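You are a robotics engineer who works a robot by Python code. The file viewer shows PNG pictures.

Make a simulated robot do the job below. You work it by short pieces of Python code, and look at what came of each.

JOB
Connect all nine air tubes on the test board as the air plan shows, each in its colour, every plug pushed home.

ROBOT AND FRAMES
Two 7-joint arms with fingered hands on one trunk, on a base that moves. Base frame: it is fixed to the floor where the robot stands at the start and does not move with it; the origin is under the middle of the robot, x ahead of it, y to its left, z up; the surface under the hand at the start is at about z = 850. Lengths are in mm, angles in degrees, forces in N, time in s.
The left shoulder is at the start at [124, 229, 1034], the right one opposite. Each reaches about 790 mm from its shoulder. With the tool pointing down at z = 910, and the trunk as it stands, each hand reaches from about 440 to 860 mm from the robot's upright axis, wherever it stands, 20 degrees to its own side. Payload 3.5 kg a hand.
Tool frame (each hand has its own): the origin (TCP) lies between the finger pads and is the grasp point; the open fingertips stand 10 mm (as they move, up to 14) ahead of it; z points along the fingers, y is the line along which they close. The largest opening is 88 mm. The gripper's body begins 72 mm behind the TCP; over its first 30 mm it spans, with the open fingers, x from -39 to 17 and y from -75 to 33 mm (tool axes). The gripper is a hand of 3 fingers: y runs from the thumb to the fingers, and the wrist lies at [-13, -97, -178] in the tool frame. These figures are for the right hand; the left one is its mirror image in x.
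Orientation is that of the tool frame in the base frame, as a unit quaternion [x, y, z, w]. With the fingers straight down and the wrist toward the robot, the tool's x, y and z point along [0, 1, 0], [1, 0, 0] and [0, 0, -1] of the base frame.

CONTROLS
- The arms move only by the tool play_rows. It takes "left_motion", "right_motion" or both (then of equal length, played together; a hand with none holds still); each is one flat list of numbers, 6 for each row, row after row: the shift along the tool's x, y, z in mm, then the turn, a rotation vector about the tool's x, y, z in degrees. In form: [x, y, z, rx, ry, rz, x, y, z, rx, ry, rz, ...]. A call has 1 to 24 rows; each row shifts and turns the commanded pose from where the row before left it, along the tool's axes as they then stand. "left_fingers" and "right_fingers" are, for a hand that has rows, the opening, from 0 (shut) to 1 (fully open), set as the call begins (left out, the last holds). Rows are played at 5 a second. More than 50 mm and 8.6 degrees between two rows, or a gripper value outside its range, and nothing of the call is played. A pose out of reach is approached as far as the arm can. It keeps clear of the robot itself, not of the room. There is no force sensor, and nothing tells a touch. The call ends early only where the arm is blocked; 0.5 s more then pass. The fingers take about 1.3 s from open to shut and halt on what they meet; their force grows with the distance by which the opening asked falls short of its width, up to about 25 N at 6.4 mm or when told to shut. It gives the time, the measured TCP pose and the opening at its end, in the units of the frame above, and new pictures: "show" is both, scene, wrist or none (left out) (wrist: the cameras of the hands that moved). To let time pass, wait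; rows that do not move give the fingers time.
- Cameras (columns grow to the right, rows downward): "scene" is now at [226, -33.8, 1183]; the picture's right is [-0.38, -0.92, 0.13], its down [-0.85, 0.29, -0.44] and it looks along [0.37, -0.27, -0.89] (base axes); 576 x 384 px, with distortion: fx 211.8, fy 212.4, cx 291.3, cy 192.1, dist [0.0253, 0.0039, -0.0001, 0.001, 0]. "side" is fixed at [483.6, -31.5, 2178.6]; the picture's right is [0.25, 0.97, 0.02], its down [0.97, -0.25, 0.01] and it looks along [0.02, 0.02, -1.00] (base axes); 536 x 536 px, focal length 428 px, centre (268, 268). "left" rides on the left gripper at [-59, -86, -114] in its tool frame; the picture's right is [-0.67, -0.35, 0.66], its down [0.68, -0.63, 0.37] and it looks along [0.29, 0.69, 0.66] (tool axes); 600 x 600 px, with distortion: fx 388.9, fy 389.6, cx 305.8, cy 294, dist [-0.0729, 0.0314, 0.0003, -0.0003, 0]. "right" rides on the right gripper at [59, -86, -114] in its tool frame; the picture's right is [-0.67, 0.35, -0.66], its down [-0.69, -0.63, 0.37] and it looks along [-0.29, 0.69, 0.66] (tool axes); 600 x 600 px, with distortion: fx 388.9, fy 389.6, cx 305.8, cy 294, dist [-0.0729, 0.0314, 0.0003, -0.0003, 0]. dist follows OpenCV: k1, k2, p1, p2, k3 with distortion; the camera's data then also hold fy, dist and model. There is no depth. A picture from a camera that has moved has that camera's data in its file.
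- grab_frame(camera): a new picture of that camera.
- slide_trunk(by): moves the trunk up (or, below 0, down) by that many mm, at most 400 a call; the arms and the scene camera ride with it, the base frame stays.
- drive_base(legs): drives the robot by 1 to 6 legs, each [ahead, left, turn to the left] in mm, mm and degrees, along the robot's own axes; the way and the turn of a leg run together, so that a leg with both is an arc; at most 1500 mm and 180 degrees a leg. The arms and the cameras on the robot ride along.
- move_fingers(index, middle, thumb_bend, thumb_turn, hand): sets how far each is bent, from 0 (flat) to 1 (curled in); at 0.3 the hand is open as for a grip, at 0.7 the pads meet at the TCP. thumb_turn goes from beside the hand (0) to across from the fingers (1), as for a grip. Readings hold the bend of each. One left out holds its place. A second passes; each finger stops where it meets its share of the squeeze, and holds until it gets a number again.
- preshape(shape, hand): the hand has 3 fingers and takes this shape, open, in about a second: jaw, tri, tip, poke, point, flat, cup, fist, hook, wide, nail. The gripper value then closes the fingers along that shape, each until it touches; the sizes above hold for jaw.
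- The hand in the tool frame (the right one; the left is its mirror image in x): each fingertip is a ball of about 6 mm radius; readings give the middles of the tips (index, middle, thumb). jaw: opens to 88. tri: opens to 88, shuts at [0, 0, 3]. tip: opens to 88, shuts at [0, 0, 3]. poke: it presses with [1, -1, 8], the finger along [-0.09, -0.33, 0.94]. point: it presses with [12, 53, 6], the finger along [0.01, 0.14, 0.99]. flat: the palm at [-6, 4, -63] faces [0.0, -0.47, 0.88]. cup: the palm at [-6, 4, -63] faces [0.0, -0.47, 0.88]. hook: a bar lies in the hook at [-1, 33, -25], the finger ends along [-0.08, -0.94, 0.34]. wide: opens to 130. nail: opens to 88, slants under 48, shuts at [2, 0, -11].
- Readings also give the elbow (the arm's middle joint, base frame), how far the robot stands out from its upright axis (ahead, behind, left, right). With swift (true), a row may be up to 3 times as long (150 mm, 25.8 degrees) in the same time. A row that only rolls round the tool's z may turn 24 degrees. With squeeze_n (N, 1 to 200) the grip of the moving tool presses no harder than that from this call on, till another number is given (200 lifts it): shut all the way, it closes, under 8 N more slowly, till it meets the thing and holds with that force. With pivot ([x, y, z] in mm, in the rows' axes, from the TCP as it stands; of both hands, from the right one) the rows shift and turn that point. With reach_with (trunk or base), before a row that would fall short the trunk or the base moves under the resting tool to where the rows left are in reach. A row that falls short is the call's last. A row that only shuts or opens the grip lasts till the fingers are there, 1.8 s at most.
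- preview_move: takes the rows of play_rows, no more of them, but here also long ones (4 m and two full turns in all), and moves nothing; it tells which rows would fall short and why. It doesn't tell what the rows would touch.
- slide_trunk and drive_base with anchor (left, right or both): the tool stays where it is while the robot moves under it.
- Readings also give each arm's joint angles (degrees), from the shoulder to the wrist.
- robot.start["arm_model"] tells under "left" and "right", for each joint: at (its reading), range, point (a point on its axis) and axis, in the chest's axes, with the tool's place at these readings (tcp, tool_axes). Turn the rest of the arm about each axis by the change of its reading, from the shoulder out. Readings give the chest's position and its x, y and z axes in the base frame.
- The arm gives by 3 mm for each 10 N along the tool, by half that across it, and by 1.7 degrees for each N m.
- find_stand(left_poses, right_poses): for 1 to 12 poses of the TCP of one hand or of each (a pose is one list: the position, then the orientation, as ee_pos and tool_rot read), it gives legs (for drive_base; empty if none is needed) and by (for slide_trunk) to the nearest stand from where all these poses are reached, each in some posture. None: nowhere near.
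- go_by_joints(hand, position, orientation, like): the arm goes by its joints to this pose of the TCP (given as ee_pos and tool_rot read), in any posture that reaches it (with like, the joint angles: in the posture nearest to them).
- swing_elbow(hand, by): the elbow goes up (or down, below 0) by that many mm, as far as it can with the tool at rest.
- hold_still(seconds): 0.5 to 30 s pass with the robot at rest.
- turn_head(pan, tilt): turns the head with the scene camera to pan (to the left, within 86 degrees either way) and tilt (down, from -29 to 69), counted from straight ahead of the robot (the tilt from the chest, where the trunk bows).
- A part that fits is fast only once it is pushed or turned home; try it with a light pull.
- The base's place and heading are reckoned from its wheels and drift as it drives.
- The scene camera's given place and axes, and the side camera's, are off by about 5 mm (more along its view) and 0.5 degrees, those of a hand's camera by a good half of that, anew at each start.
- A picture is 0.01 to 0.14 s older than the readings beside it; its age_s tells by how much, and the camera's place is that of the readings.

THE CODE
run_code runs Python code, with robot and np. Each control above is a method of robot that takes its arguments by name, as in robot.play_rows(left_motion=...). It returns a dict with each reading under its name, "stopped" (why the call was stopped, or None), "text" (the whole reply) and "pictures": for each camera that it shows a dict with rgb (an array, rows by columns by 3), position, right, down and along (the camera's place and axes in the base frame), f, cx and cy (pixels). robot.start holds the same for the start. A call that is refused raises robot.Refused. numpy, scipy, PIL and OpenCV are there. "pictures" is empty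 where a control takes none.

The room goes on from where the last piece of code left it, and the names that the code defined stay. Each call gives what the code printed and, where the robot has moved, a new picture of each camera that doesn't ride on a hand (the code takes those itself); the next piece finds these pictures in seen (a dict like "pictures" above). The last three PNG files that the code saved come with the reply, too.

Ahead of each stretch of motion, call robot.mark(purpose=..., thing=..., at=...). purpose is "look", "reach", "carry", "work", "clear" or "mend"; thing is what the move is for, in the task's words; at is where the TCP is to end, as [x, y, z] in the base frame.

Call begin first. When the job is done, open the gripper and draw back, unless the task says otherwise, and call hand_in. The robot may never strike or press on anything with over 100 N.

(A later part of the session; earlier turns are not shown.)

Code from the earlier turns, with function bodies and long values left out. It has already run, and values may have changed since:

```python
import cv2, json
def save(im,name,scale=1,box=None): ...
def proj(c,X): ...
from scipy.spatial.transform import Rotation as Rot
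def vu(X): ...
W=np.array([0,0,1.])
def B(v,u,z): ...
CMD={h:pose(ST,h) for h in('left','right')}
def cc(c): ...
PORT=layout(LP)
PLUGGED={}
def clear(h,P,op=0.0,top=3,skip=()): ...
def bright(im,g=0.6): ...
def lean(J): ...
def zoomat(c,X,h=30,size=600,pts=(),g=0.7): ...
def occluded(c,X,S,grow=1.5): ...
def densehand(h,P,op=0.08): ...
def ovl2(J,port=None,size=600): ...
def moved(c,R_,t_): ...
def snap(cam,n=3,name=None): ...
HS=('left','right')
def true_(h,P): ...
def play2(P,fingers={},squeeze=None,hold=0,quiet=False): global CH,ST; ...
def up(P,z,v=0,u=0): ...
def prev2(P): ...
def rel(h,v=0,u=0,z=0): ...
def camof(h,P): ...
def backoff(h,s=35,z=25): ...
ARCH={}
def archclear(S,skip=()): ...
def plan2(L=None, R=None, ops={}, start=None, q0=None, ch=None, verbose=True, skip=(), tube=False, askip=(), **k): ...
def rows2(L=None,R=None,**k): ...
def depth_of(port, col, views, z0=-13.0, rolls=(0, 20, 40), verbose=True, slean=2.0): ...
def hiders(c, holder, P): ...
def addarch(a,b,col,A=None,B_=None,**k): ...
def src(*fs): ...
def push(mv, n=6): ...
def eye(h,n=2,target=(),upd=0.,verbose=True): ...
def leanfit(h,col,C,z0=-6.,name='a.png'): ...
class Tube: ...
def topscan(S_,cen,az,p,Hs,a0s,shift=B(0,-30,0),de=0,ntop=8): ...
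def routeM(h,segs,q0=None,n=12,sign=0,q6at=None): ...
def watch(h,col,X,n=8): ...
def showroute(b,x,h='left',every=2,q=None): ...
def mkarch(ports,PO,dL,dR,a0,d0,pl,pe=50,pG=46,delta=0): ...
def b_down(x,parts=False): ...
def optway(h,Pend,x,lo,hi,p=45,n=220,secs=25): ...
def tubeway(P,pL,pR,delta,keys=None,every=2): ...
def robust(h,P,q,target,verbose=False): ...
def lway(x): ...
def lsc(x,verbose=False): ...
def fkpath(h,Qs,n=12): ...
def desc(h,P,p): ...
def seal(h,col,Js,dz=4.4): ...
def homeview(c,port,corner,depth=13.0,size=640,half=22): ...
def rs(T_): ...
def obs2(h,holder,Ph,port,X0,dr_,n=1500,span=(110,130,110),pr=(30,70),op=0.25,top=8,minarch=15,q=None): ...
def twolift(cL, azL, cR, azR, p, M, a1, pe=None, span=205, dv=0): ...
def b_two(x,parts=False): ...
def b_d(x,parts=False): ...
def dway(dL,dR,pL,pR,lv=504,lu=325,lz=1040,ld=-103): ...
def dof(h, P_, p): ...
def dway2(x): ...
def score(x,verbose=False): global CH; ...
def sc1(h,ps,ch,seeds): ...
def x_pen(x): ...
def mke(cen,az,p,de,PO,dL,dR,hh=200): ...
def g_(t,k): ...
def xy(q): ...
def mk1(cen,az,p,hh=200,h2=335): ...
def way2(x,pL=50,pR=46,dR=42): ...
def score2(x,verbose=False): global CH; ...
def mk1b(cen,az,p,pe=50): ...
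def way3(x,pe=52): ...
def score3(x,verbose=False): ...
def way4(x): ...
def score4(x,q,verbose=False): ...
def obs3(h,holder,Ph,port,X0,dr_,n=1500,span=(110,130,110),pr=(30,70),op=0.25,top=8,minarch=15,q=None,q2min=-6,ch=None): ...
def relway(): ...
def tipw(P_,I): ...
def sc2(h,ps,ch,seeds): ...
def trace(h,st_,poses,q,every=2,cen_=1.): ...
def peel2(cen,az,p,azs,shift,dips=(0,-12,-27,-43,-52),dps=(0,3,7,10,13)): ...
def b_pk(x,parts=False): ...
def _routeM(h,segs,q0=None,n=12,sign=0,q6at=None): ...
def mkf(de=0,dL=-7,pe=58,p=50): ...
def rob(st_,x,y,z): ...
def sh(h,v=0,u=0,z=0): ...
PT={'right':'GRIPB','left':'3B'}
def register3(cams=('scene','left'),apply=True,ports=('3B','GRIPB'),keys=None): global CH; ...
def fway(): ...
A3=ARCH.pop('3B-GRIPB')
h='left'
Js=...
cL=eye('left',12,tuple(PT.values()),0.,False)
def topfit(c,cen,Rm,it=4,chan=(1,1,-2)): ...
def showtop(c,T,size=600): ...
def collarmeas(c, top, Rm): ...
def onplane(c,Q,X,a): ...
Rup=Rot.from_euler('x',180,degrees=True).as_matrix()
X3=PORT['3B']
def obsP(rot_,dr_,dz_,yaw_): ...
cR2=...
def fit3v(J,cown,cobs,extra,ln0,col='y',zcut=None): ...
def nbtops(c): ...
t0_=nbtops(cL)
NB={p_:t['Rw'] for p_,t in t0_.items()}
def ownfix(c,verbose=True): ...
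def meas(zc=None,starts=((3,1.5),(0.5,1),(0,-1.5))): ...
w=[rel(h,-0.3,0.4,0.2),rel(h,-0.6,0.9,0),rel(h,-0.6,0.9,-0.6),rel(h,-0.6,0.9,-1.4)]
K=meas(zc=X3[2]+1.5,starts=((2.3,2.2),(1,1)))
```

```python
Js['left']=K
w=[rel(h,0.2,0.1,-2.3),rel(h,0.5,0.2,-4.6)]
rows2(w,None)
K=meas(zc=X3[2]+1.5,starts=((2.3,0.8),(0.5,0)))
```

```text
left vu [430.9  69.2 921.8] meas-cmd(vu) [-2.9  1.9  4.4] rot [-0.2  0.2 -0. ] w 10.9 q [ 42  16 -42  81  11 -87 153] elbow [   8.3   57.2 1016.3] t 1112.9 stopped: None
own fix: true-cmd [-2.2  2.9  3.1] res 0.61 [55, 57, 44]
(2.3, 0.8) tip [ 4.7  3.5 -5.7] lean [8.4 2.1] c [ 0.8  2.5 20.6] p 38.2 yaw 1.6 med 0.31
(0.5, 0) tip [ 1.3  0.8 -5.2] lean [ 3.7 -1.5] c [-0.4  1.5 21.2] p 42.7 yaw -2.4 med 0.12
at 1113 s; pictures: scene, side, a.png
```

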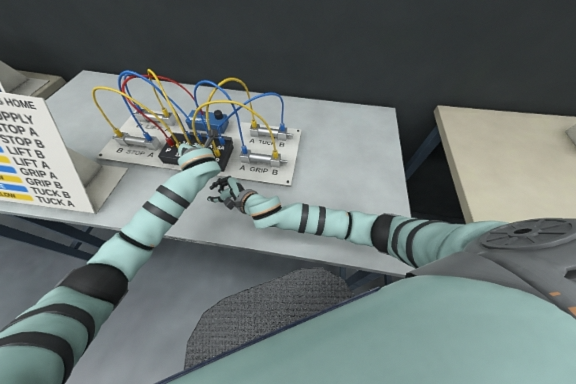

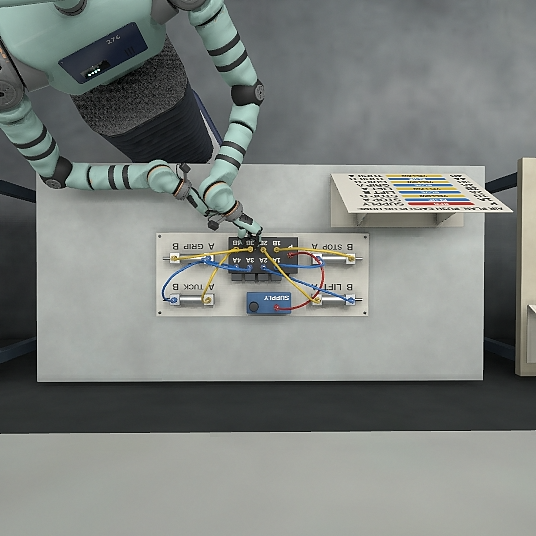

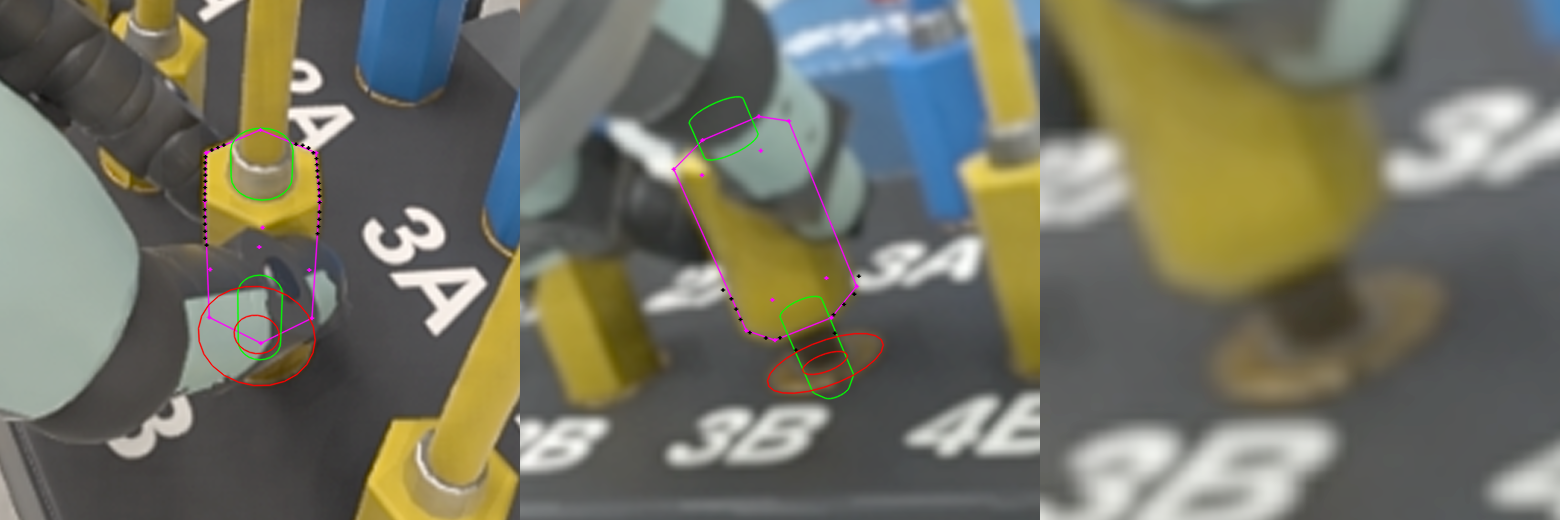

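```python
Js['left']=K
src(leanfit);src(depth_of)
robot.mark(purpose='work',thing='press the yellow plug home in 3B',at=[float(x) for x in rel(h,1.3,-0.9,-19)[0]])
Lp=[rel(h,1.3*min(1,(i+1)/2),-0.9*min(1,(i+1)/2),-19*(i+1)/6) for i in range(6)]
if prev2({'left':[true_(h,CMD[h])]+Lp}):
    push({'left':(1.3,-0.9,19)})
    cb=eye('right',8,(),0.,True);co=snap('left',6)
    save(np.hstack([zoomat(cb,X3+W*10,45,700,g=0.6),zoomat(co,X3+W*10,70,700,g=0.8)]),'a.png')
```

```text
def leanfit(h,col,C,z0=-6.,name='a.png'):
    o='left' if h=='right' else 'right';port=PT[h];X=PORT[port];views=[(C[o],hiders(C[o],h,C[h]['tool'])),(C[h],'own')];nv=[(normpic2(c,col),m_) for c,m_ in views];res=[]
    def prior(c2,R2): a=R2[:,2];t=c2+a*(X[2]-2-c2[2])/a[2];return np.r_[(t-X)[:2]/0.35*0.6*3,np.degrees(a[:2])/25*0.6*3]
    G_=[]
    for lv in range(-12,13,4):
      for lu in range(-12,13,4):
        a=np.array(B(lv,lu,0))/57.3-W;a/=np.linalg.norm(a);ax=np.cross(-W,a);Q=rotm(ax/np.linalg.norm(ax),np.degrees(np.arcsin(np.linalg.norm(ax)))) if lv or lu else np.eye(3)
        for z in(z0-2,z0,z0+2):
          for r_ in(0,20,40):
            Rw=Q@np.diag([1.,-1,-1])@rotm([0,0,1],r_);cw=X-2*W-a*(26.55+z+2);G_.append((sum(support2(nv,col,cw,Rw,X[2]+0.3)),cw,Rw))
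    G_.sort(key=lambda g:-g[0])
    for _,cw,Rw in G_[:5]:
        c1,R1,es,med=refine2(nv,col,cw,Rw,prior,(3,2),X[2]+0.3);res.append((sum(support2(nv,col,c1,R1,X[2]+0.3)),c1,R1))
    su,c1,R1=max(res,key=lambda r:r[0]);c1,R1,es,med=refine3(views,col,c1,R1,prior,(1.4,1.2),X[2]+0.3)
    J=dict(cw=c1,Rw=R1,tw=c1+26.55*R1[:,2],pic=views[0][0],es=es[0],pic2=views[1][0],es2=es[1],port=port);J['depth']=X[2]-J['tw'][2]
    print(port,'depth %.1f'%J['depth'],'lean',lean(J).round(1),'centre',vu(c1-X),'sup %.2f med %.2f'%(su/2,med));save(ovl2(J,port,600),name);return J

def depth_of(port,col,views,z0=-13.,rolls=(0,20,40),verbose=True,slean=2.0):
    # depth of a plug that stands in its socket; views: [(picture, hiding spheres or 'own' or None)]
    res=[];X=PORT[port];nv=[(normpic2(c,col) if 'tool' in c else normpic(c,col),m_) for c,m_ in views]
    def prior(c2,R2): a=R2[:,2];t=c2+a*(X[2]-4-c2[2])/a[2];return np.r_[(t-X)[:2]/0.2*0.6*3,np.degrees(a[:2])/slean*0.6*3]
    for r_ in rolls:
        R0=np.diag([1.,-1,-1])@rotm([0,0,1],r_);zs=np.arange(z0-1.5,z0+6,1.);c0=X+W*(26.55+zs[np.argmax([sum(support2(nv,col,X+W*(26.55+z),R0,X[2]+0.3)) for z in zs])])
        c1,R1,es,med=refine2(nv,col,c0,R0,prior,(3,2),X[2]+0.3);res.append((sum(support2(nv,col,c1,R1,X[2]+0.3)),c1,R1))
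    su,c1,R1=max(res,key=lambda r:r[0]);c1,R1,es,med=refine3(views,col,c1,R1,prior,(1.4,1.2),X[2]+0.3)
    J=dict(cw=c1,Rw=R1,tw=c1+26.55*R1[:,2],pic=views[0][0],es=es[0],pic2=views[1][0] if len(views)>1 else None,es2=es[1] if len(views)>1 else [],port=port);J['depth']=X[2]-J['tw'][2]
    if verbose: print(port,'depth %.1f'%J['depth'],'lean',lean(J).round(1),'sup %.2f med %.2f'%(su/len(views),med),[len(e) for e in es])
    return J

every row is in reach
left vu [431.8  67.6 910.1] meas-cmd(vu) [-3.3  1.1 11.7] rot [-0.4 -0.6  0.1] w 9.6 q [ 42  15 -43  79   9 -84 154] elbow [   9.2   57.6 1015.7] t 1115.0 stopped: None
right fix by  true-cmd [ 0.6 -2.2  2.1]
at 1115 s; pictures: scene, side, a.png
```

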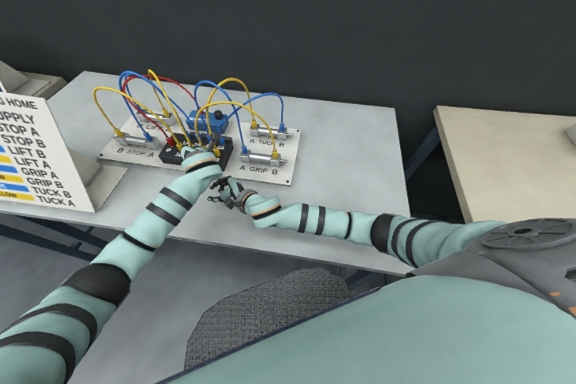

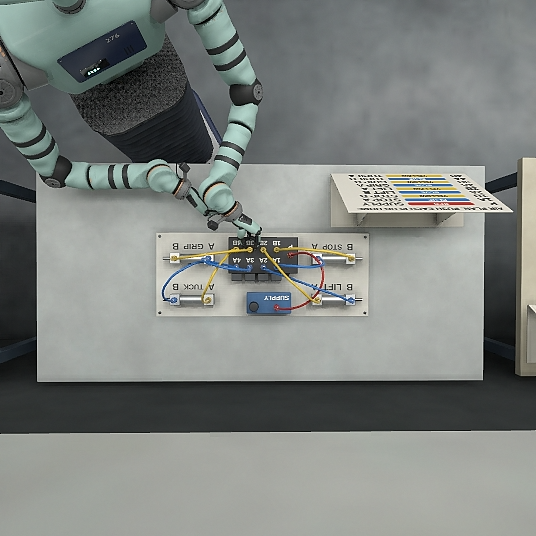

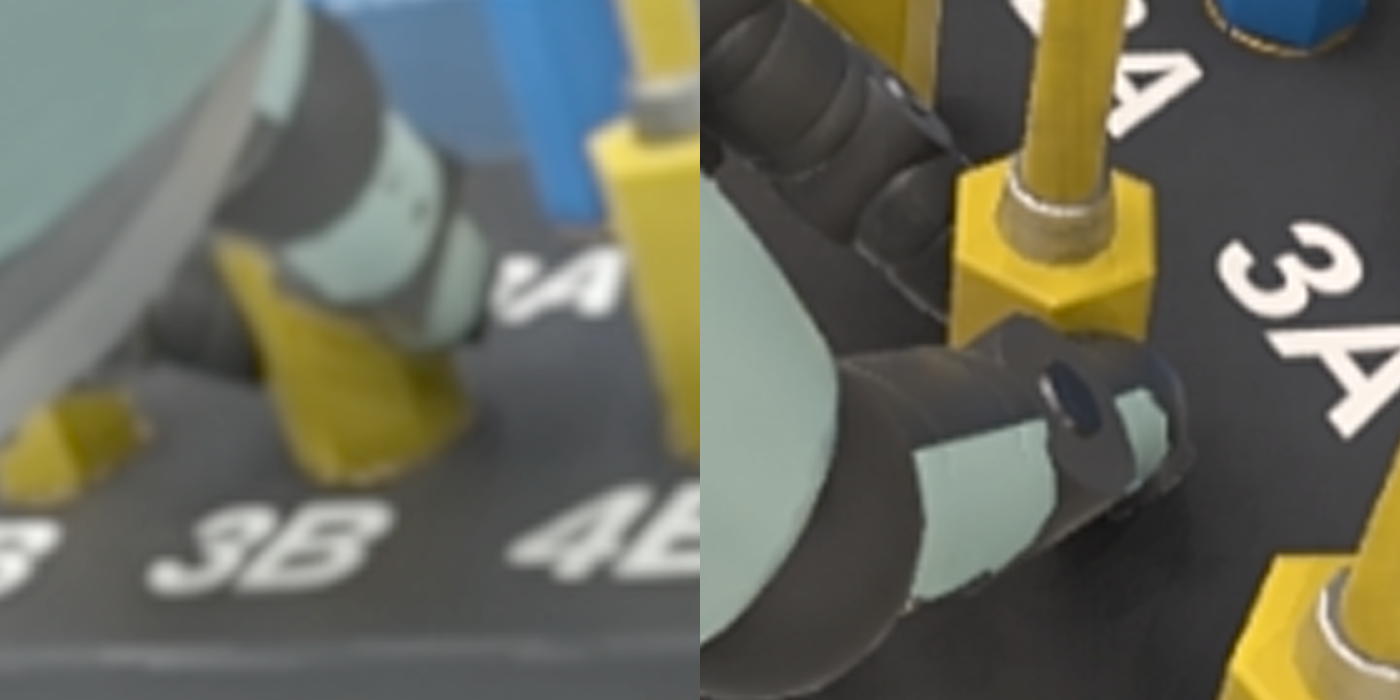

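```python
def obsnow(n=8):
    c=snap('right',n);d={k_:v_ for k_,v_ in cR2.items() if not k_.startswith('_')};d['rgb']=c['rgb'];return d
def dep3B():
    cb=obsnow();co=ownfix(moved(snap('left',6),np.eye(3),B(0,0.5,-0.5)))
    J=depth_of('3B','y',[(cb,hiders(cb,'left',co['tool'])),(co,'own')]);return cb,co,J
cb0,co0,Jd=dep3B()
w=[rel(h,0,0,z) for z in(4.5,9,13)]
robot.mark(purpose='work',thing='light pull on the yellow plug in 3B',at=[float(x) for x in w[-1][0]])
rows2(w,None)
cb1,co1,Jd1=dep3B()
save(np.vstack([np.hstack([zoomat(c_,X3+W*8,25,550,g=0.6) for c_ in(cb0,cb1)]),ovl2(Jd1,'3B',550)]),'a.png')
```

```text
own fix: true-cmd [-2.8  2.3 11.1] res 0.55 [55, 57, 44]
3B depth 13.0 lean [ 0.2 -0.3] sup 0.63 med 0.10 [5, 37]
left vu [433.3  66.7 912.6] meas-cmd(vu) [-1.9  0.2  1.2] rot [-0.2  0.2 -0. ] w 9.4 q [ 42  15 -42  80  10 -86 153] elbow [   9.2   57.6 1015.7] t 1115.9 stopped: None
own fix: true-cmd [-1.8  2.3  0.9] res 0.62 [55, 57, 45]
3B depth 13.0 lean [-0.2 -0.1] sup 0.68 med 0.11 [9, 33]
at 1116 s; pictures: scene, side, a.png
```

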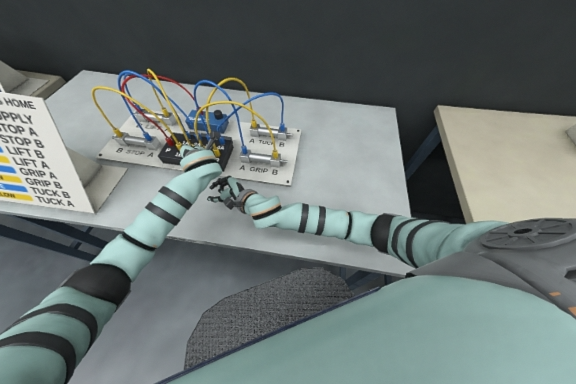

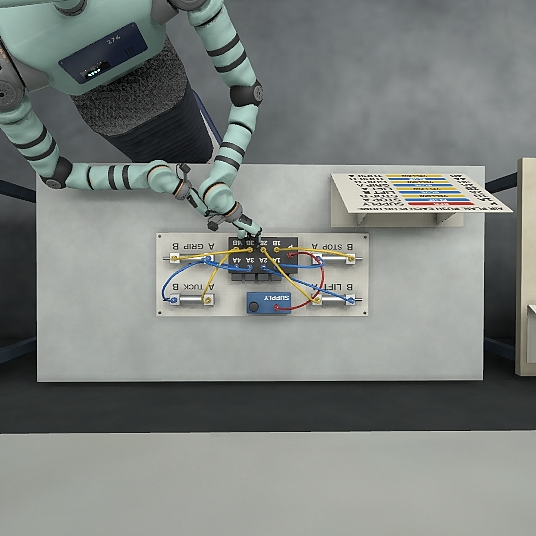

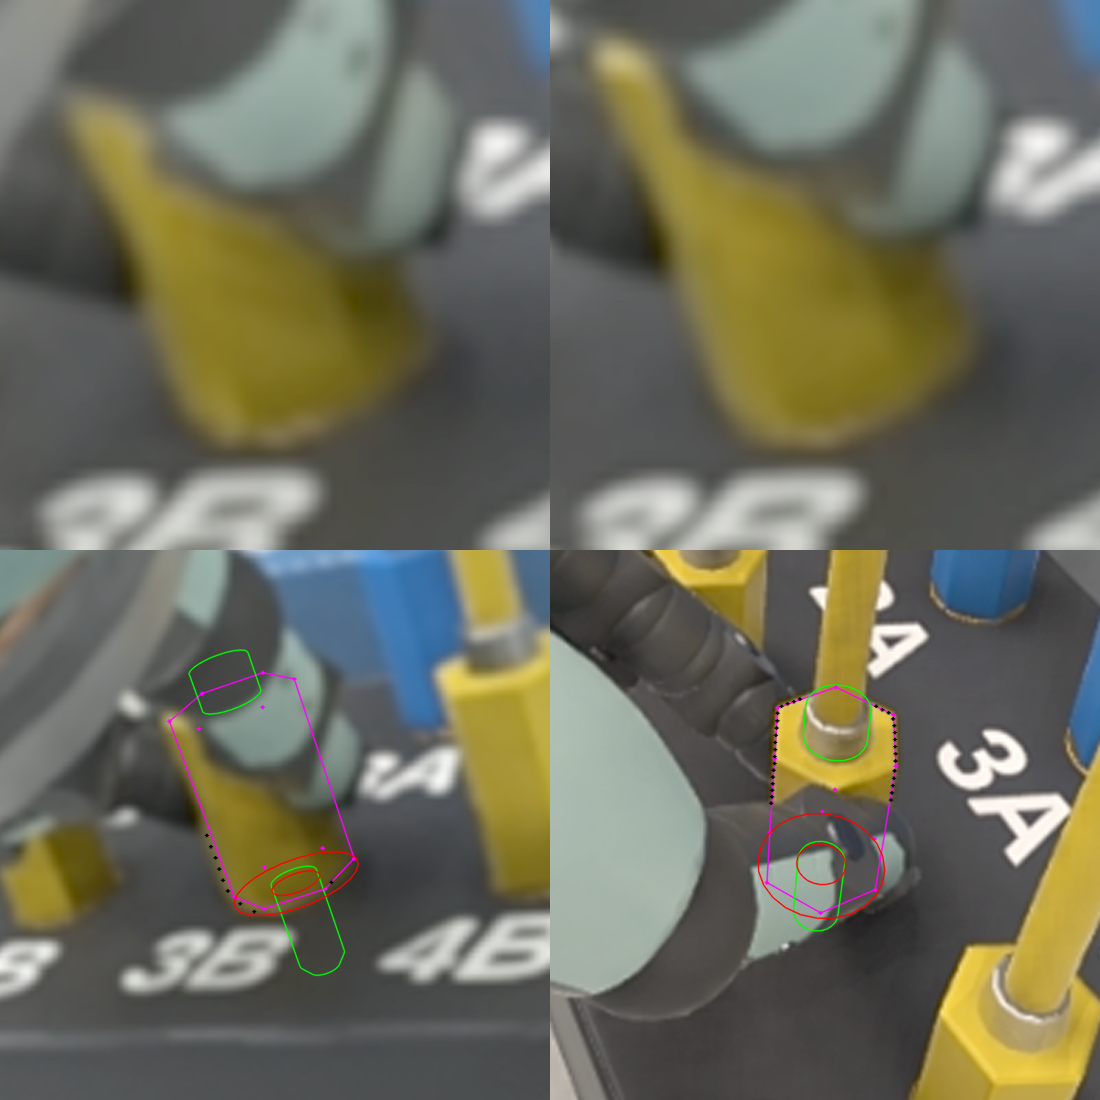

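```python
print({k_:type(v_) for k_,v_ in ARCH.items()},type(A3),np.shape(A3) if not isinstance(A3,tuple) else [np.shape(x) for x in A3]);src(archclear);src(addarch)
print(PLUGGED)
for op in(0.15,0.19,0.21,0.25): print(op,clear('left',true_('left',CMD['left']),op,4,skip=('plug3B',)))
```

```text
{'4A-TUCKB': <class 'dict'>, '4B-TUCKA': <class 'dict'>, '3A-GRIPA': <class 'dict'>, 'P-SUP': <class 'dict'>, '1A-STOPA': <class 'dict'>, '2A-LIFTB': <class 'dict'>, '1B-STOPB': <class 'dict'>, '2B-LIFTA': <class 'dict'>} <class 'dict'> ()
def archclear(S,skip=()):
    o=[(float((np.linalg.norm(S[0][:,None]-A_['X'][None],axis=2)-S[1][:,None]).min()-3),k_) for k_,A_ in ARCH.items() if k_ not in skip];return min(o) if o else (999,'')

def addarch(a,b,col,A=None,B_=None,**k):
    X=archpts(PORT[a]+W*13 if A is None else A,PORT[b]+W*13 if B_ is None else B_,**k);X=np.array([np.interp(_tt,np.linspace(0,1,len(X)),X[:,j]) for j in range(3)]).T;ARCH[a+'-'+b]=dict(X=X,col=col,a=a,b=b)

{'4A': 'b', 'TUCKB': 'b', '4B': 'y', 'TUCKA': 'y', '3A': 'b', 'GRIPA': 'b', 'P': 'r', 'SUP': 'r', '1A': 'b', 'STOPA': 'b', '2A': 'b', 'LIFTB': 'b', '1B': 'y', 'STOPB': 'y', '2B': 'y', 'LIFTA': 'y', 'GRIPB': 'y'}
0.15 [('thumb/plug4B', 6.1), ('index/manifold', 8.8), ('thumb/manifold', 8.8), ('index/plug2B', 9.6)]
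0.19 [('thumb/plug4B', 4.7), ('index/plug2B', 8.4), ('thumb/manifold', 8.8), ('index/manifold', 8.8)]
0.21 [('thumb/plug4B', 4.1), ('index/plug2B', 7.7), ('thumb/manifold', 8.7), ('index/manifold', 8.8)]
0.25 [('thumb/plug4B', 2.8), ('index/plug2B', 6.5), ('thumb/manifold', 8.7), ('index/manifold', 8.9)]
at 1116 s; pictures: none, as the robot has not moved
```

```python
ARCH['3B-GRIPB']=A3;PLUGGED['3B']='y'
PL=true_('left',CMD['left']);PR=true_('right',CMD['right'])
def rotz(P,a): return (P[0],Rot.from_rotvec(W*np.radians(a)).as_matrix()@P[1])
L1=backoff('left',32,22);L2=(PL[0]+B(-75,12,50),PL[1])
R1=(PR[0]+B(-2,-30,3),PR[1]);R2=(PR[0]+B(0,-75,20),PR[1])
PP,I_,Q_=plan2([L1,L2],[R1,R2],ops={'left':0.2},skip=('plug3B',),askip=('3B-GRIPB',));prev2(PP)
print([clear('left',p_,0.2,2) for p_ in PP['left']])
for Lz,Rz_ in (((-125,30,75),(0,-150,55)),((-135,50,60),(-10,-170,55))):
    L3=(PL[0]+B(*Lz),PL[1]);R3=(PR[0]+B(*Rz_),PR[1])
    plan2([L3],[R3],ops={'left':1,'right':1},start={'left':L2,'right':R2},q0=Q_)
    for k_,P_ in(('left',L3),('right',R3)):
        c=camof(k_,P_);X_=np.array([PORT[p_]+W*2 for p_ in PORT]);q=proj(cc(c),X_);oc=occluded(c,X_,densehand(k_,P_,1.0))
        print(k_,[p_ for p_,q_,o_ in zip(PORT,q,oc) if 8<q_[0]<592 and 8<q_[1]<592 and not o_])
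```

```text
left {'err': 0.0, 'mg': 24, 'ez': 965, 'card': 204, 'self': 71, 'clear': ('thumb/plug4B', 11.3, 1), 'q': [27, 11, -25, 104, 7, -94, 134], 'arch': (19, '4B-TUCKA', 1), 'archend': 70}
   right {'err': 0.0, 'mg': 32, 'ez': 955, 'card': 319, 'self': 49, 'clear': ('index/table', 43.0, 1), 'q': [14, 24, -45, 112, 1, -44, 123], 'arch': (119, '4B-TUCKA', 1), 'archend': 134}
   {'gap': (18, 0), 'rows': 4}
every row is in reach
[[('index/plug3B', 0.2), ('thumb/plug4B', 4.4)], [('index/plug3B', 2.5), ('thumb/plug3B', 7.3)], [('index/plug3B', 25.9), ('thumb/plug3B', 28.5)], [('index/plug2B', 54.1), ('index/plug3B', 55.1)], [('index/plug2B', 68.2), ('index/manifold', 68.9)]]
   left {'err': 0.0, 'mg': 27, 'ez': 947, 'card': 191, 'self': 48, 'clear': ('index/plug1B', 75.8, 1), 'q': [19, 8, -17, 117, 9, -97, 122], 'arch': (74, '1B-STOPB', 1), 'archend': 115}
   right {'err': 0.0, 'mg': 16, 'ez': 955, 'card': 391, 'self': 47, 'clear': ('index/table', 67.7, 1), 'q': [5, 33, -37, 128, 12, -46, 114], 'arch': (110, '3B-GRIPB', 3), 'archend': 111}
   {'gap': (91, 0), 'rows': 4}
left ['1A', '1B', '2A', '2B', '3A', '3B', '4B', 'P', 'SUP', 'STOPA', 'STOPB', 'LIFTA', 'LIFTB']
right ['1A', '1B', '2A', '2B', '3A', '3B', '4A', '4B', 'P', 'SUP', 'STOPA', 'STOPB', 'LIFTA', 'LIFTB', 'GRIPA', 'TUCKA', 'TUCKB']
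   left {'err': 0.0, 'mg': 28, 'ez': 947, 'card': 172, 'self': 62, 'clear': ('index/manifold', 74.9, 1), 'q': [17, 11, -15, 116, 10, -93, 122], 'arch': (75, '1B-STOPB', 1), 'archend': 125}
   right {'err': 0.0, 'mg': 13, 'ez': 955, 'card': 391, 'self': 46, 'clear': ('index/table', 67.7, 1), 'q': [1, 35, -36, 131, 11, -44, 114], 'arch': (114, '3A-GRIPA', 1), 'archend': 121}
   {'gap': (91, 0), 'rows': 4}
left ['1A', '1B', '2A', '2B', '3B', 'P', 'STOPA', 'STOPB', 'LIFTA', 'LIFTB']
right ['1A', '1B', '2A', '2B', '3A', '3B', '4A', '4B', 'P', 'SUP', 'STOPA', 'STOPB', 'LIFTA', 'LIFTB', 'GRIPA', 'TUCKA', 'TUCKB']
at 1116 s; pictures: scene, side
```

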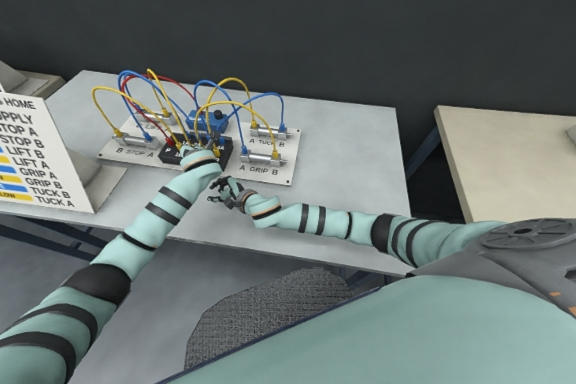

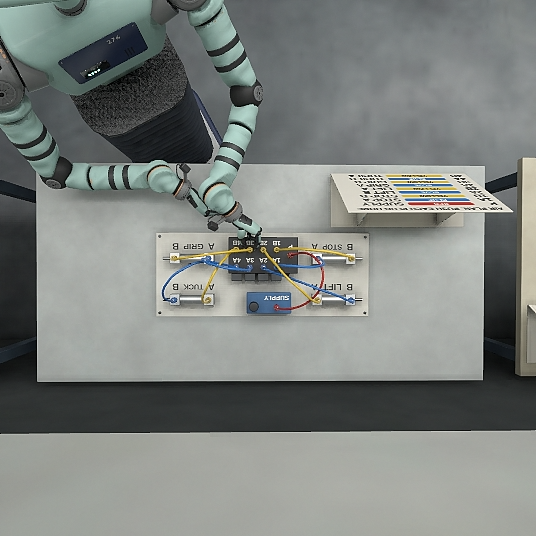

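```python
robot.mark(purpose='clear',thing='let go of the yellow plug in 3B and draw back',at=[float(x) for x in L2[0]])
P0=true_('left',CMD['left'])
play2({'left':[P0,up(P0,-0.5),up(P0,-0.5)]},fingers={'left':0.21},hold=1)
PP,I_,Q_=plan2([L1,L2],[R1,R2],ops={'left':0.21},skip=('plug3B',),askip=('3B-GRIPB',),verbose=False)
if prev2(PP): play2(PP)
FA={k_:snap(k_,8) for k_ in HS}
save(np.hstack([bright(np.asarray(FA[k_]['rgb']),0.85) for k_ in HS]),'a.png')
```

```text
left vu [432.2  66.7 914.5] meas-cmd(vu) [-2.9  0.2  3.6] rot [-0.1  0.2 -0.1] w 18.1 q [ 42  15 -42  80  10 -86 153] elbow [   9.2   57.6 1015.7] t 1117.5 stopped: None
every row is in reach
left vu [359.   79.1 965. ] meas-cmd(vu) [-1.2  0.6  3.6] rot [-0.   0.3  0. ] w 18.1 q [  32   22  -35  105   17 -100  149] elbow [-45.9  74.2 992.1] t 1118.9 stopped: None
right vu [295.6 -79.  917.2] meas-cmd(vu) [ 1.1 -2.3 -1.7] rot [-0.1 -0.1 -0.1] w 24.7 q [ 20  30 -53 113  -5 -47 138] elbow [ 197.9 -559.4  975.5] t 1118.9 stopped: None
at 1119 s; pictures: scene, side, a.png
```

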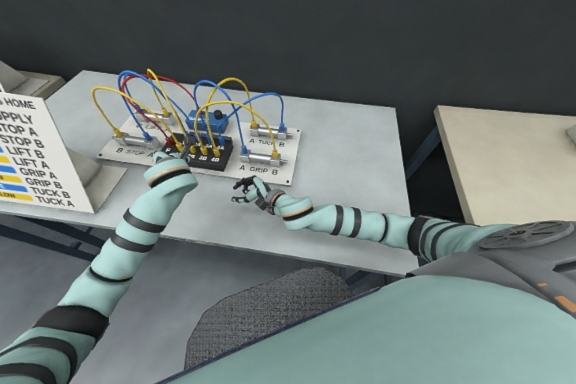

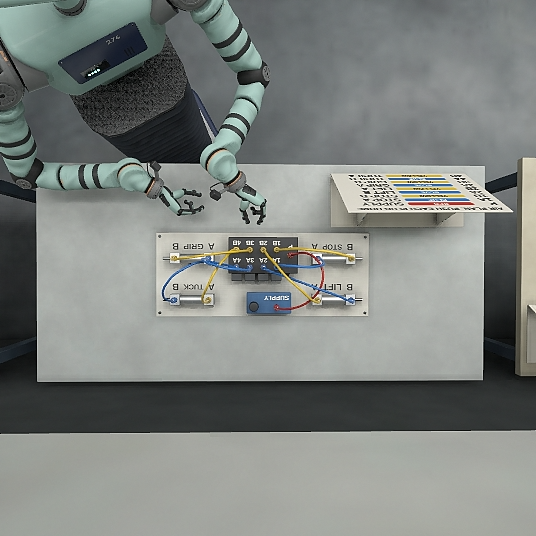

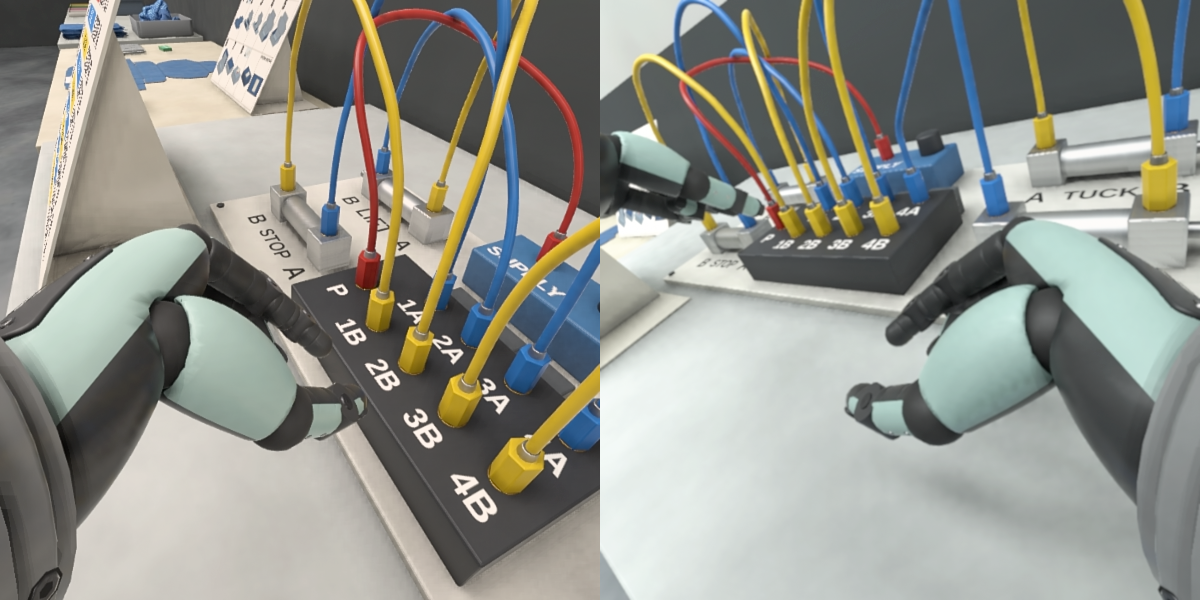

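```python
FA={k_:snap(k_,14) for k_ in HS}
def tile(c,p_,size=360):
    k=cc(c);X=PORT[p_]+W*10;hh=24*k['f']/((X-k['position'])@k['along']);im=zoomat(c,X,hh,size,g=0.75).copy();cv2.putText(im,p_,(6,24),0,0.8,(255,0,255),2);return im
Ls=['P','1B','2B','3B','4B','1A','2A','3A','4A','SUP','STOPA','STOPB','LIFTA','LIFTB'];ims=[tile(FA['left'],p_) for p_ in Ls];ims.append(ims[0]*0)
save(np.vstack([np.hstack(ims[i:i+5]) for i in(0,5,10)]),'a.png')
Rs=['GRIPA','GRIPB','TUCKA','TUCKB','SUP','4A','4B','3B','2B','1B'];ims=[tile(FA['right'],p_) for p_ in Rs]
save(np.vstack([np.hstack(ims[i:i+5]) for i in(0,5)]),'b.png')
```

```text
at 1119 s; pictures: a.png, b.png
```

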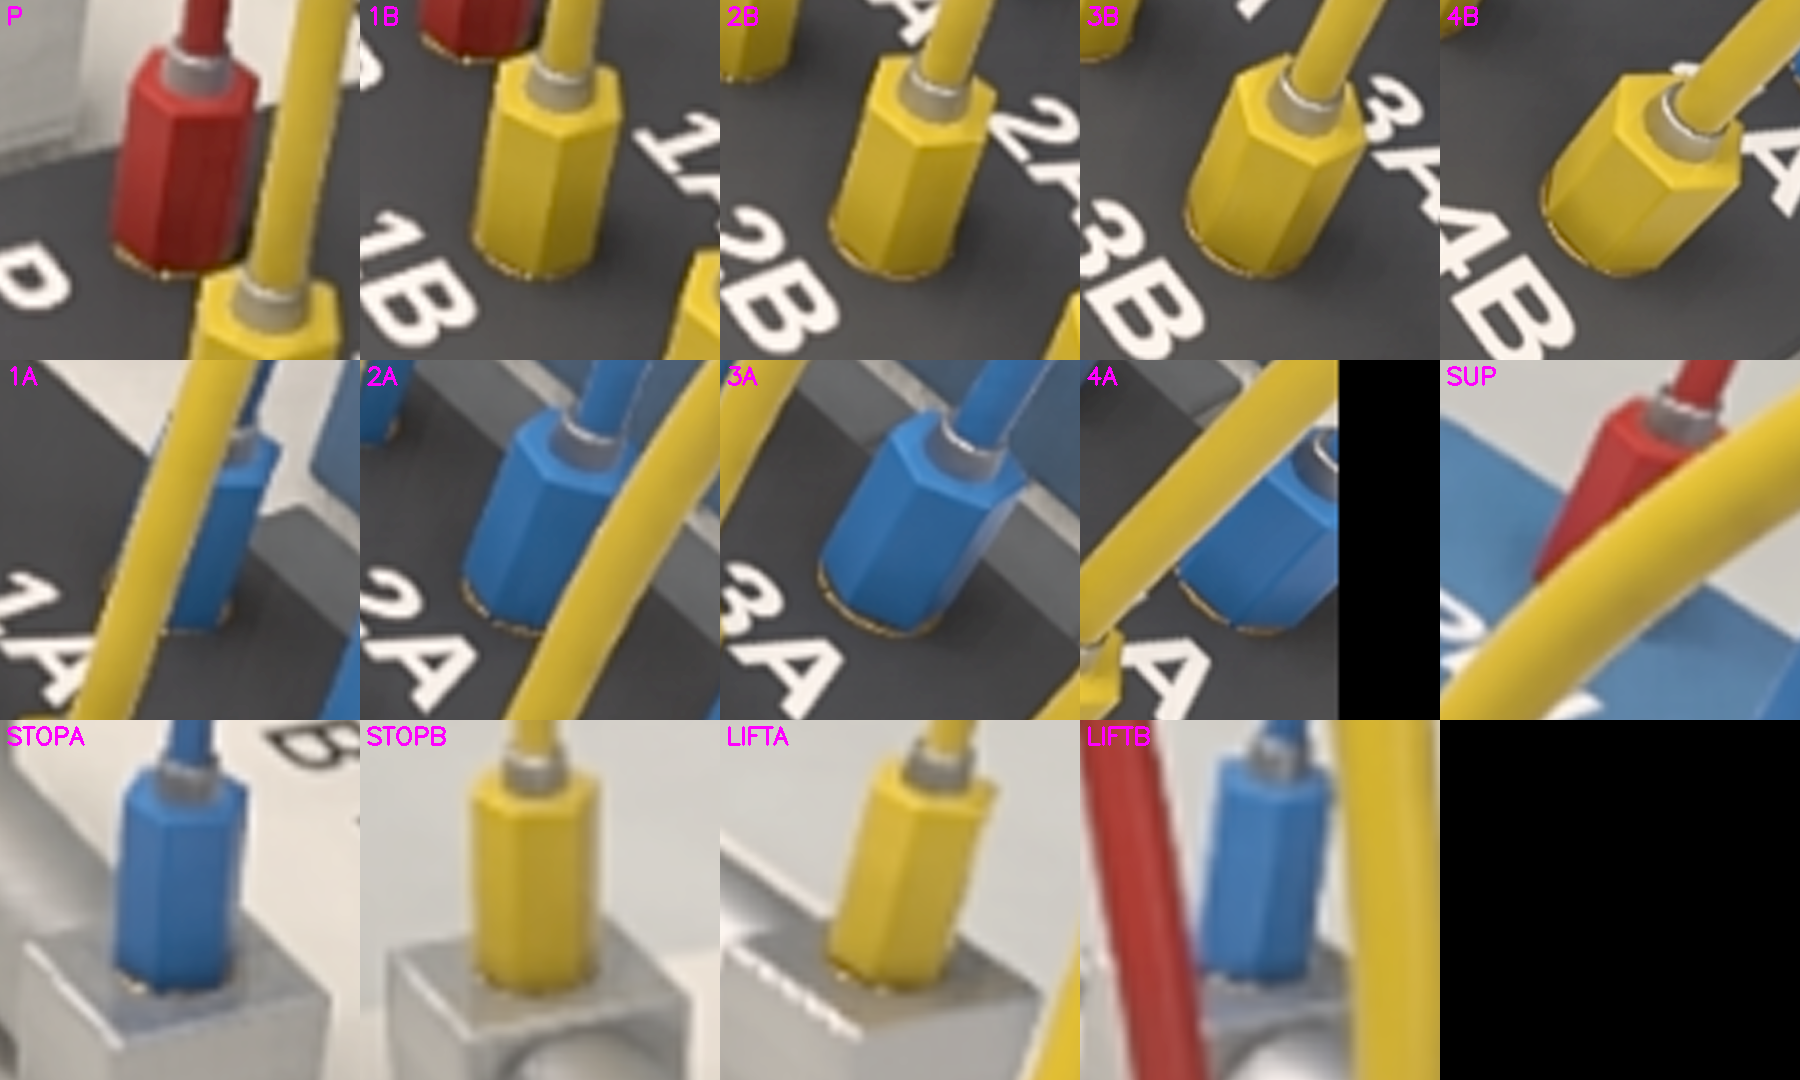

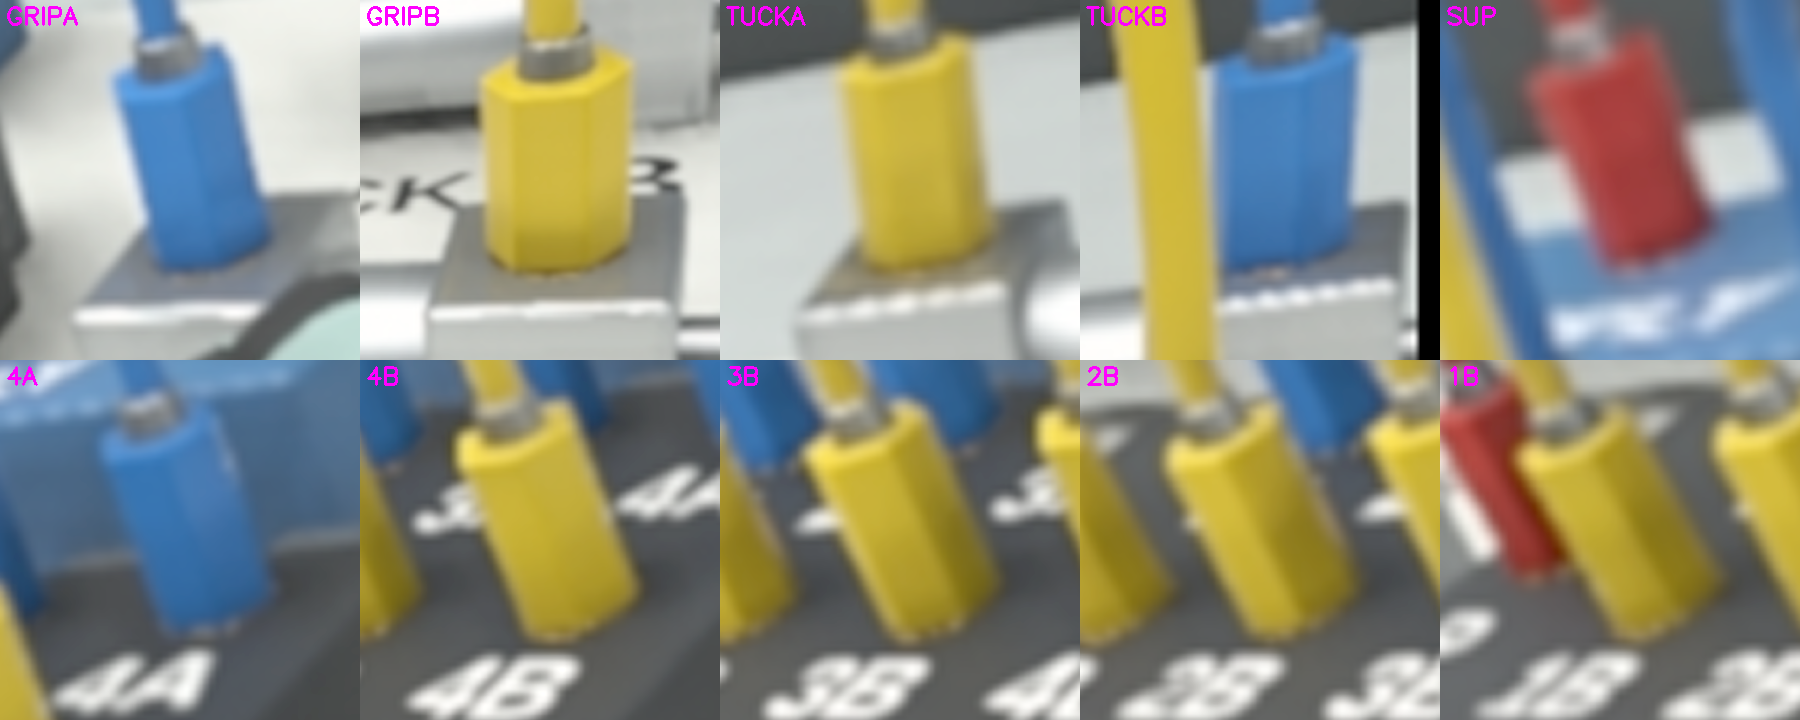

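```python
L3=(PL[0]+B(-135,45,68),PL[1]);R3=(PR[0]+B(0,-145,52),PR[1])
PP,I_,Q_=plan2([L3],[R3],ops={'left':1,'right':1})
if prev2(PP) and I_['gap'][0]>30:
    robot.mark(purpose='clear',thing='hands clear of the test board',at=[float(x) for x in L3[0]])
    play2(PP,fingers={'left':1,'right':1},hold=2)
sd=np.mean([robot.grab_frame(camera='side')['pictures']['side']['rgb'] for i in range(4)],0).astype(np.uint8)
s0_=np.asarray(robot.start['pictures']['side']['rgb'])
save(np.vstack([cv2.resize(x[150:390,25:525],None,fx=3,fy=3,interpolation=cv2.INTER_CUBIC) for x in(s0_,sd)]),'a.png')
FB={k_:snap(k_,6) for k_ in HS}
save(np.hstack([bright(np.asarray(FB[k_]['rgb']),0.85) for k_ in HS]),'b.png')
save(cv2.resize(np.asarray(robot.start['pictures']['scene']['rgb']),None,fx=2.5,fy=2.5,interpolation=cv2.INTER_CUBIC),'c.png')
```

```text
left {'err': 0.0, 'mg': 27, 'ez': 970, 'card': 178, 'self': 102, 'clear': ('index/manifold', 92.9, 1), 'q': [21, 23, -24, 117, 18, -100, 137], 'arch': (94, '1B-STOPB', 1), 'archend': 125}
   right {'err': 0.0, 'mg': 17, 'ez': 979, 'card': 391, 'self': 61, 'clear': ('index/table', 77.8, 1), 'q': [11, 39, -45, 127, 4, -46, 130], 'arch': (111, '3B-GRIPB', 2), 'archend': 111}
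   {'gap': (91, 0), 'rows': 2}
every row is in reach
left vu [298.5 108.8 983.4] meas-cmd(vu) [-1.7 -2.6  4. ] rot [-0.2  0.1 -0.2] w 82.1 q [  25   29  -29  119   23 -103  146] elbow [-100.3  101.5  988.7] t 1120.2 stopped: None
right vu [ 294.9 -147.5  953.6] meas-cmd(vu) [ 0.4 -0.9  2.7] rot [-0.1 -0.1 -0.1] w 77.0 q [ 15  43 -49 128   0 -48 138] elbow [ 199.  -632.6 1003.1] t 1120.2 stopped: None
at 1129 s; pictures: scene, side, a.png, b.png, c.png
```

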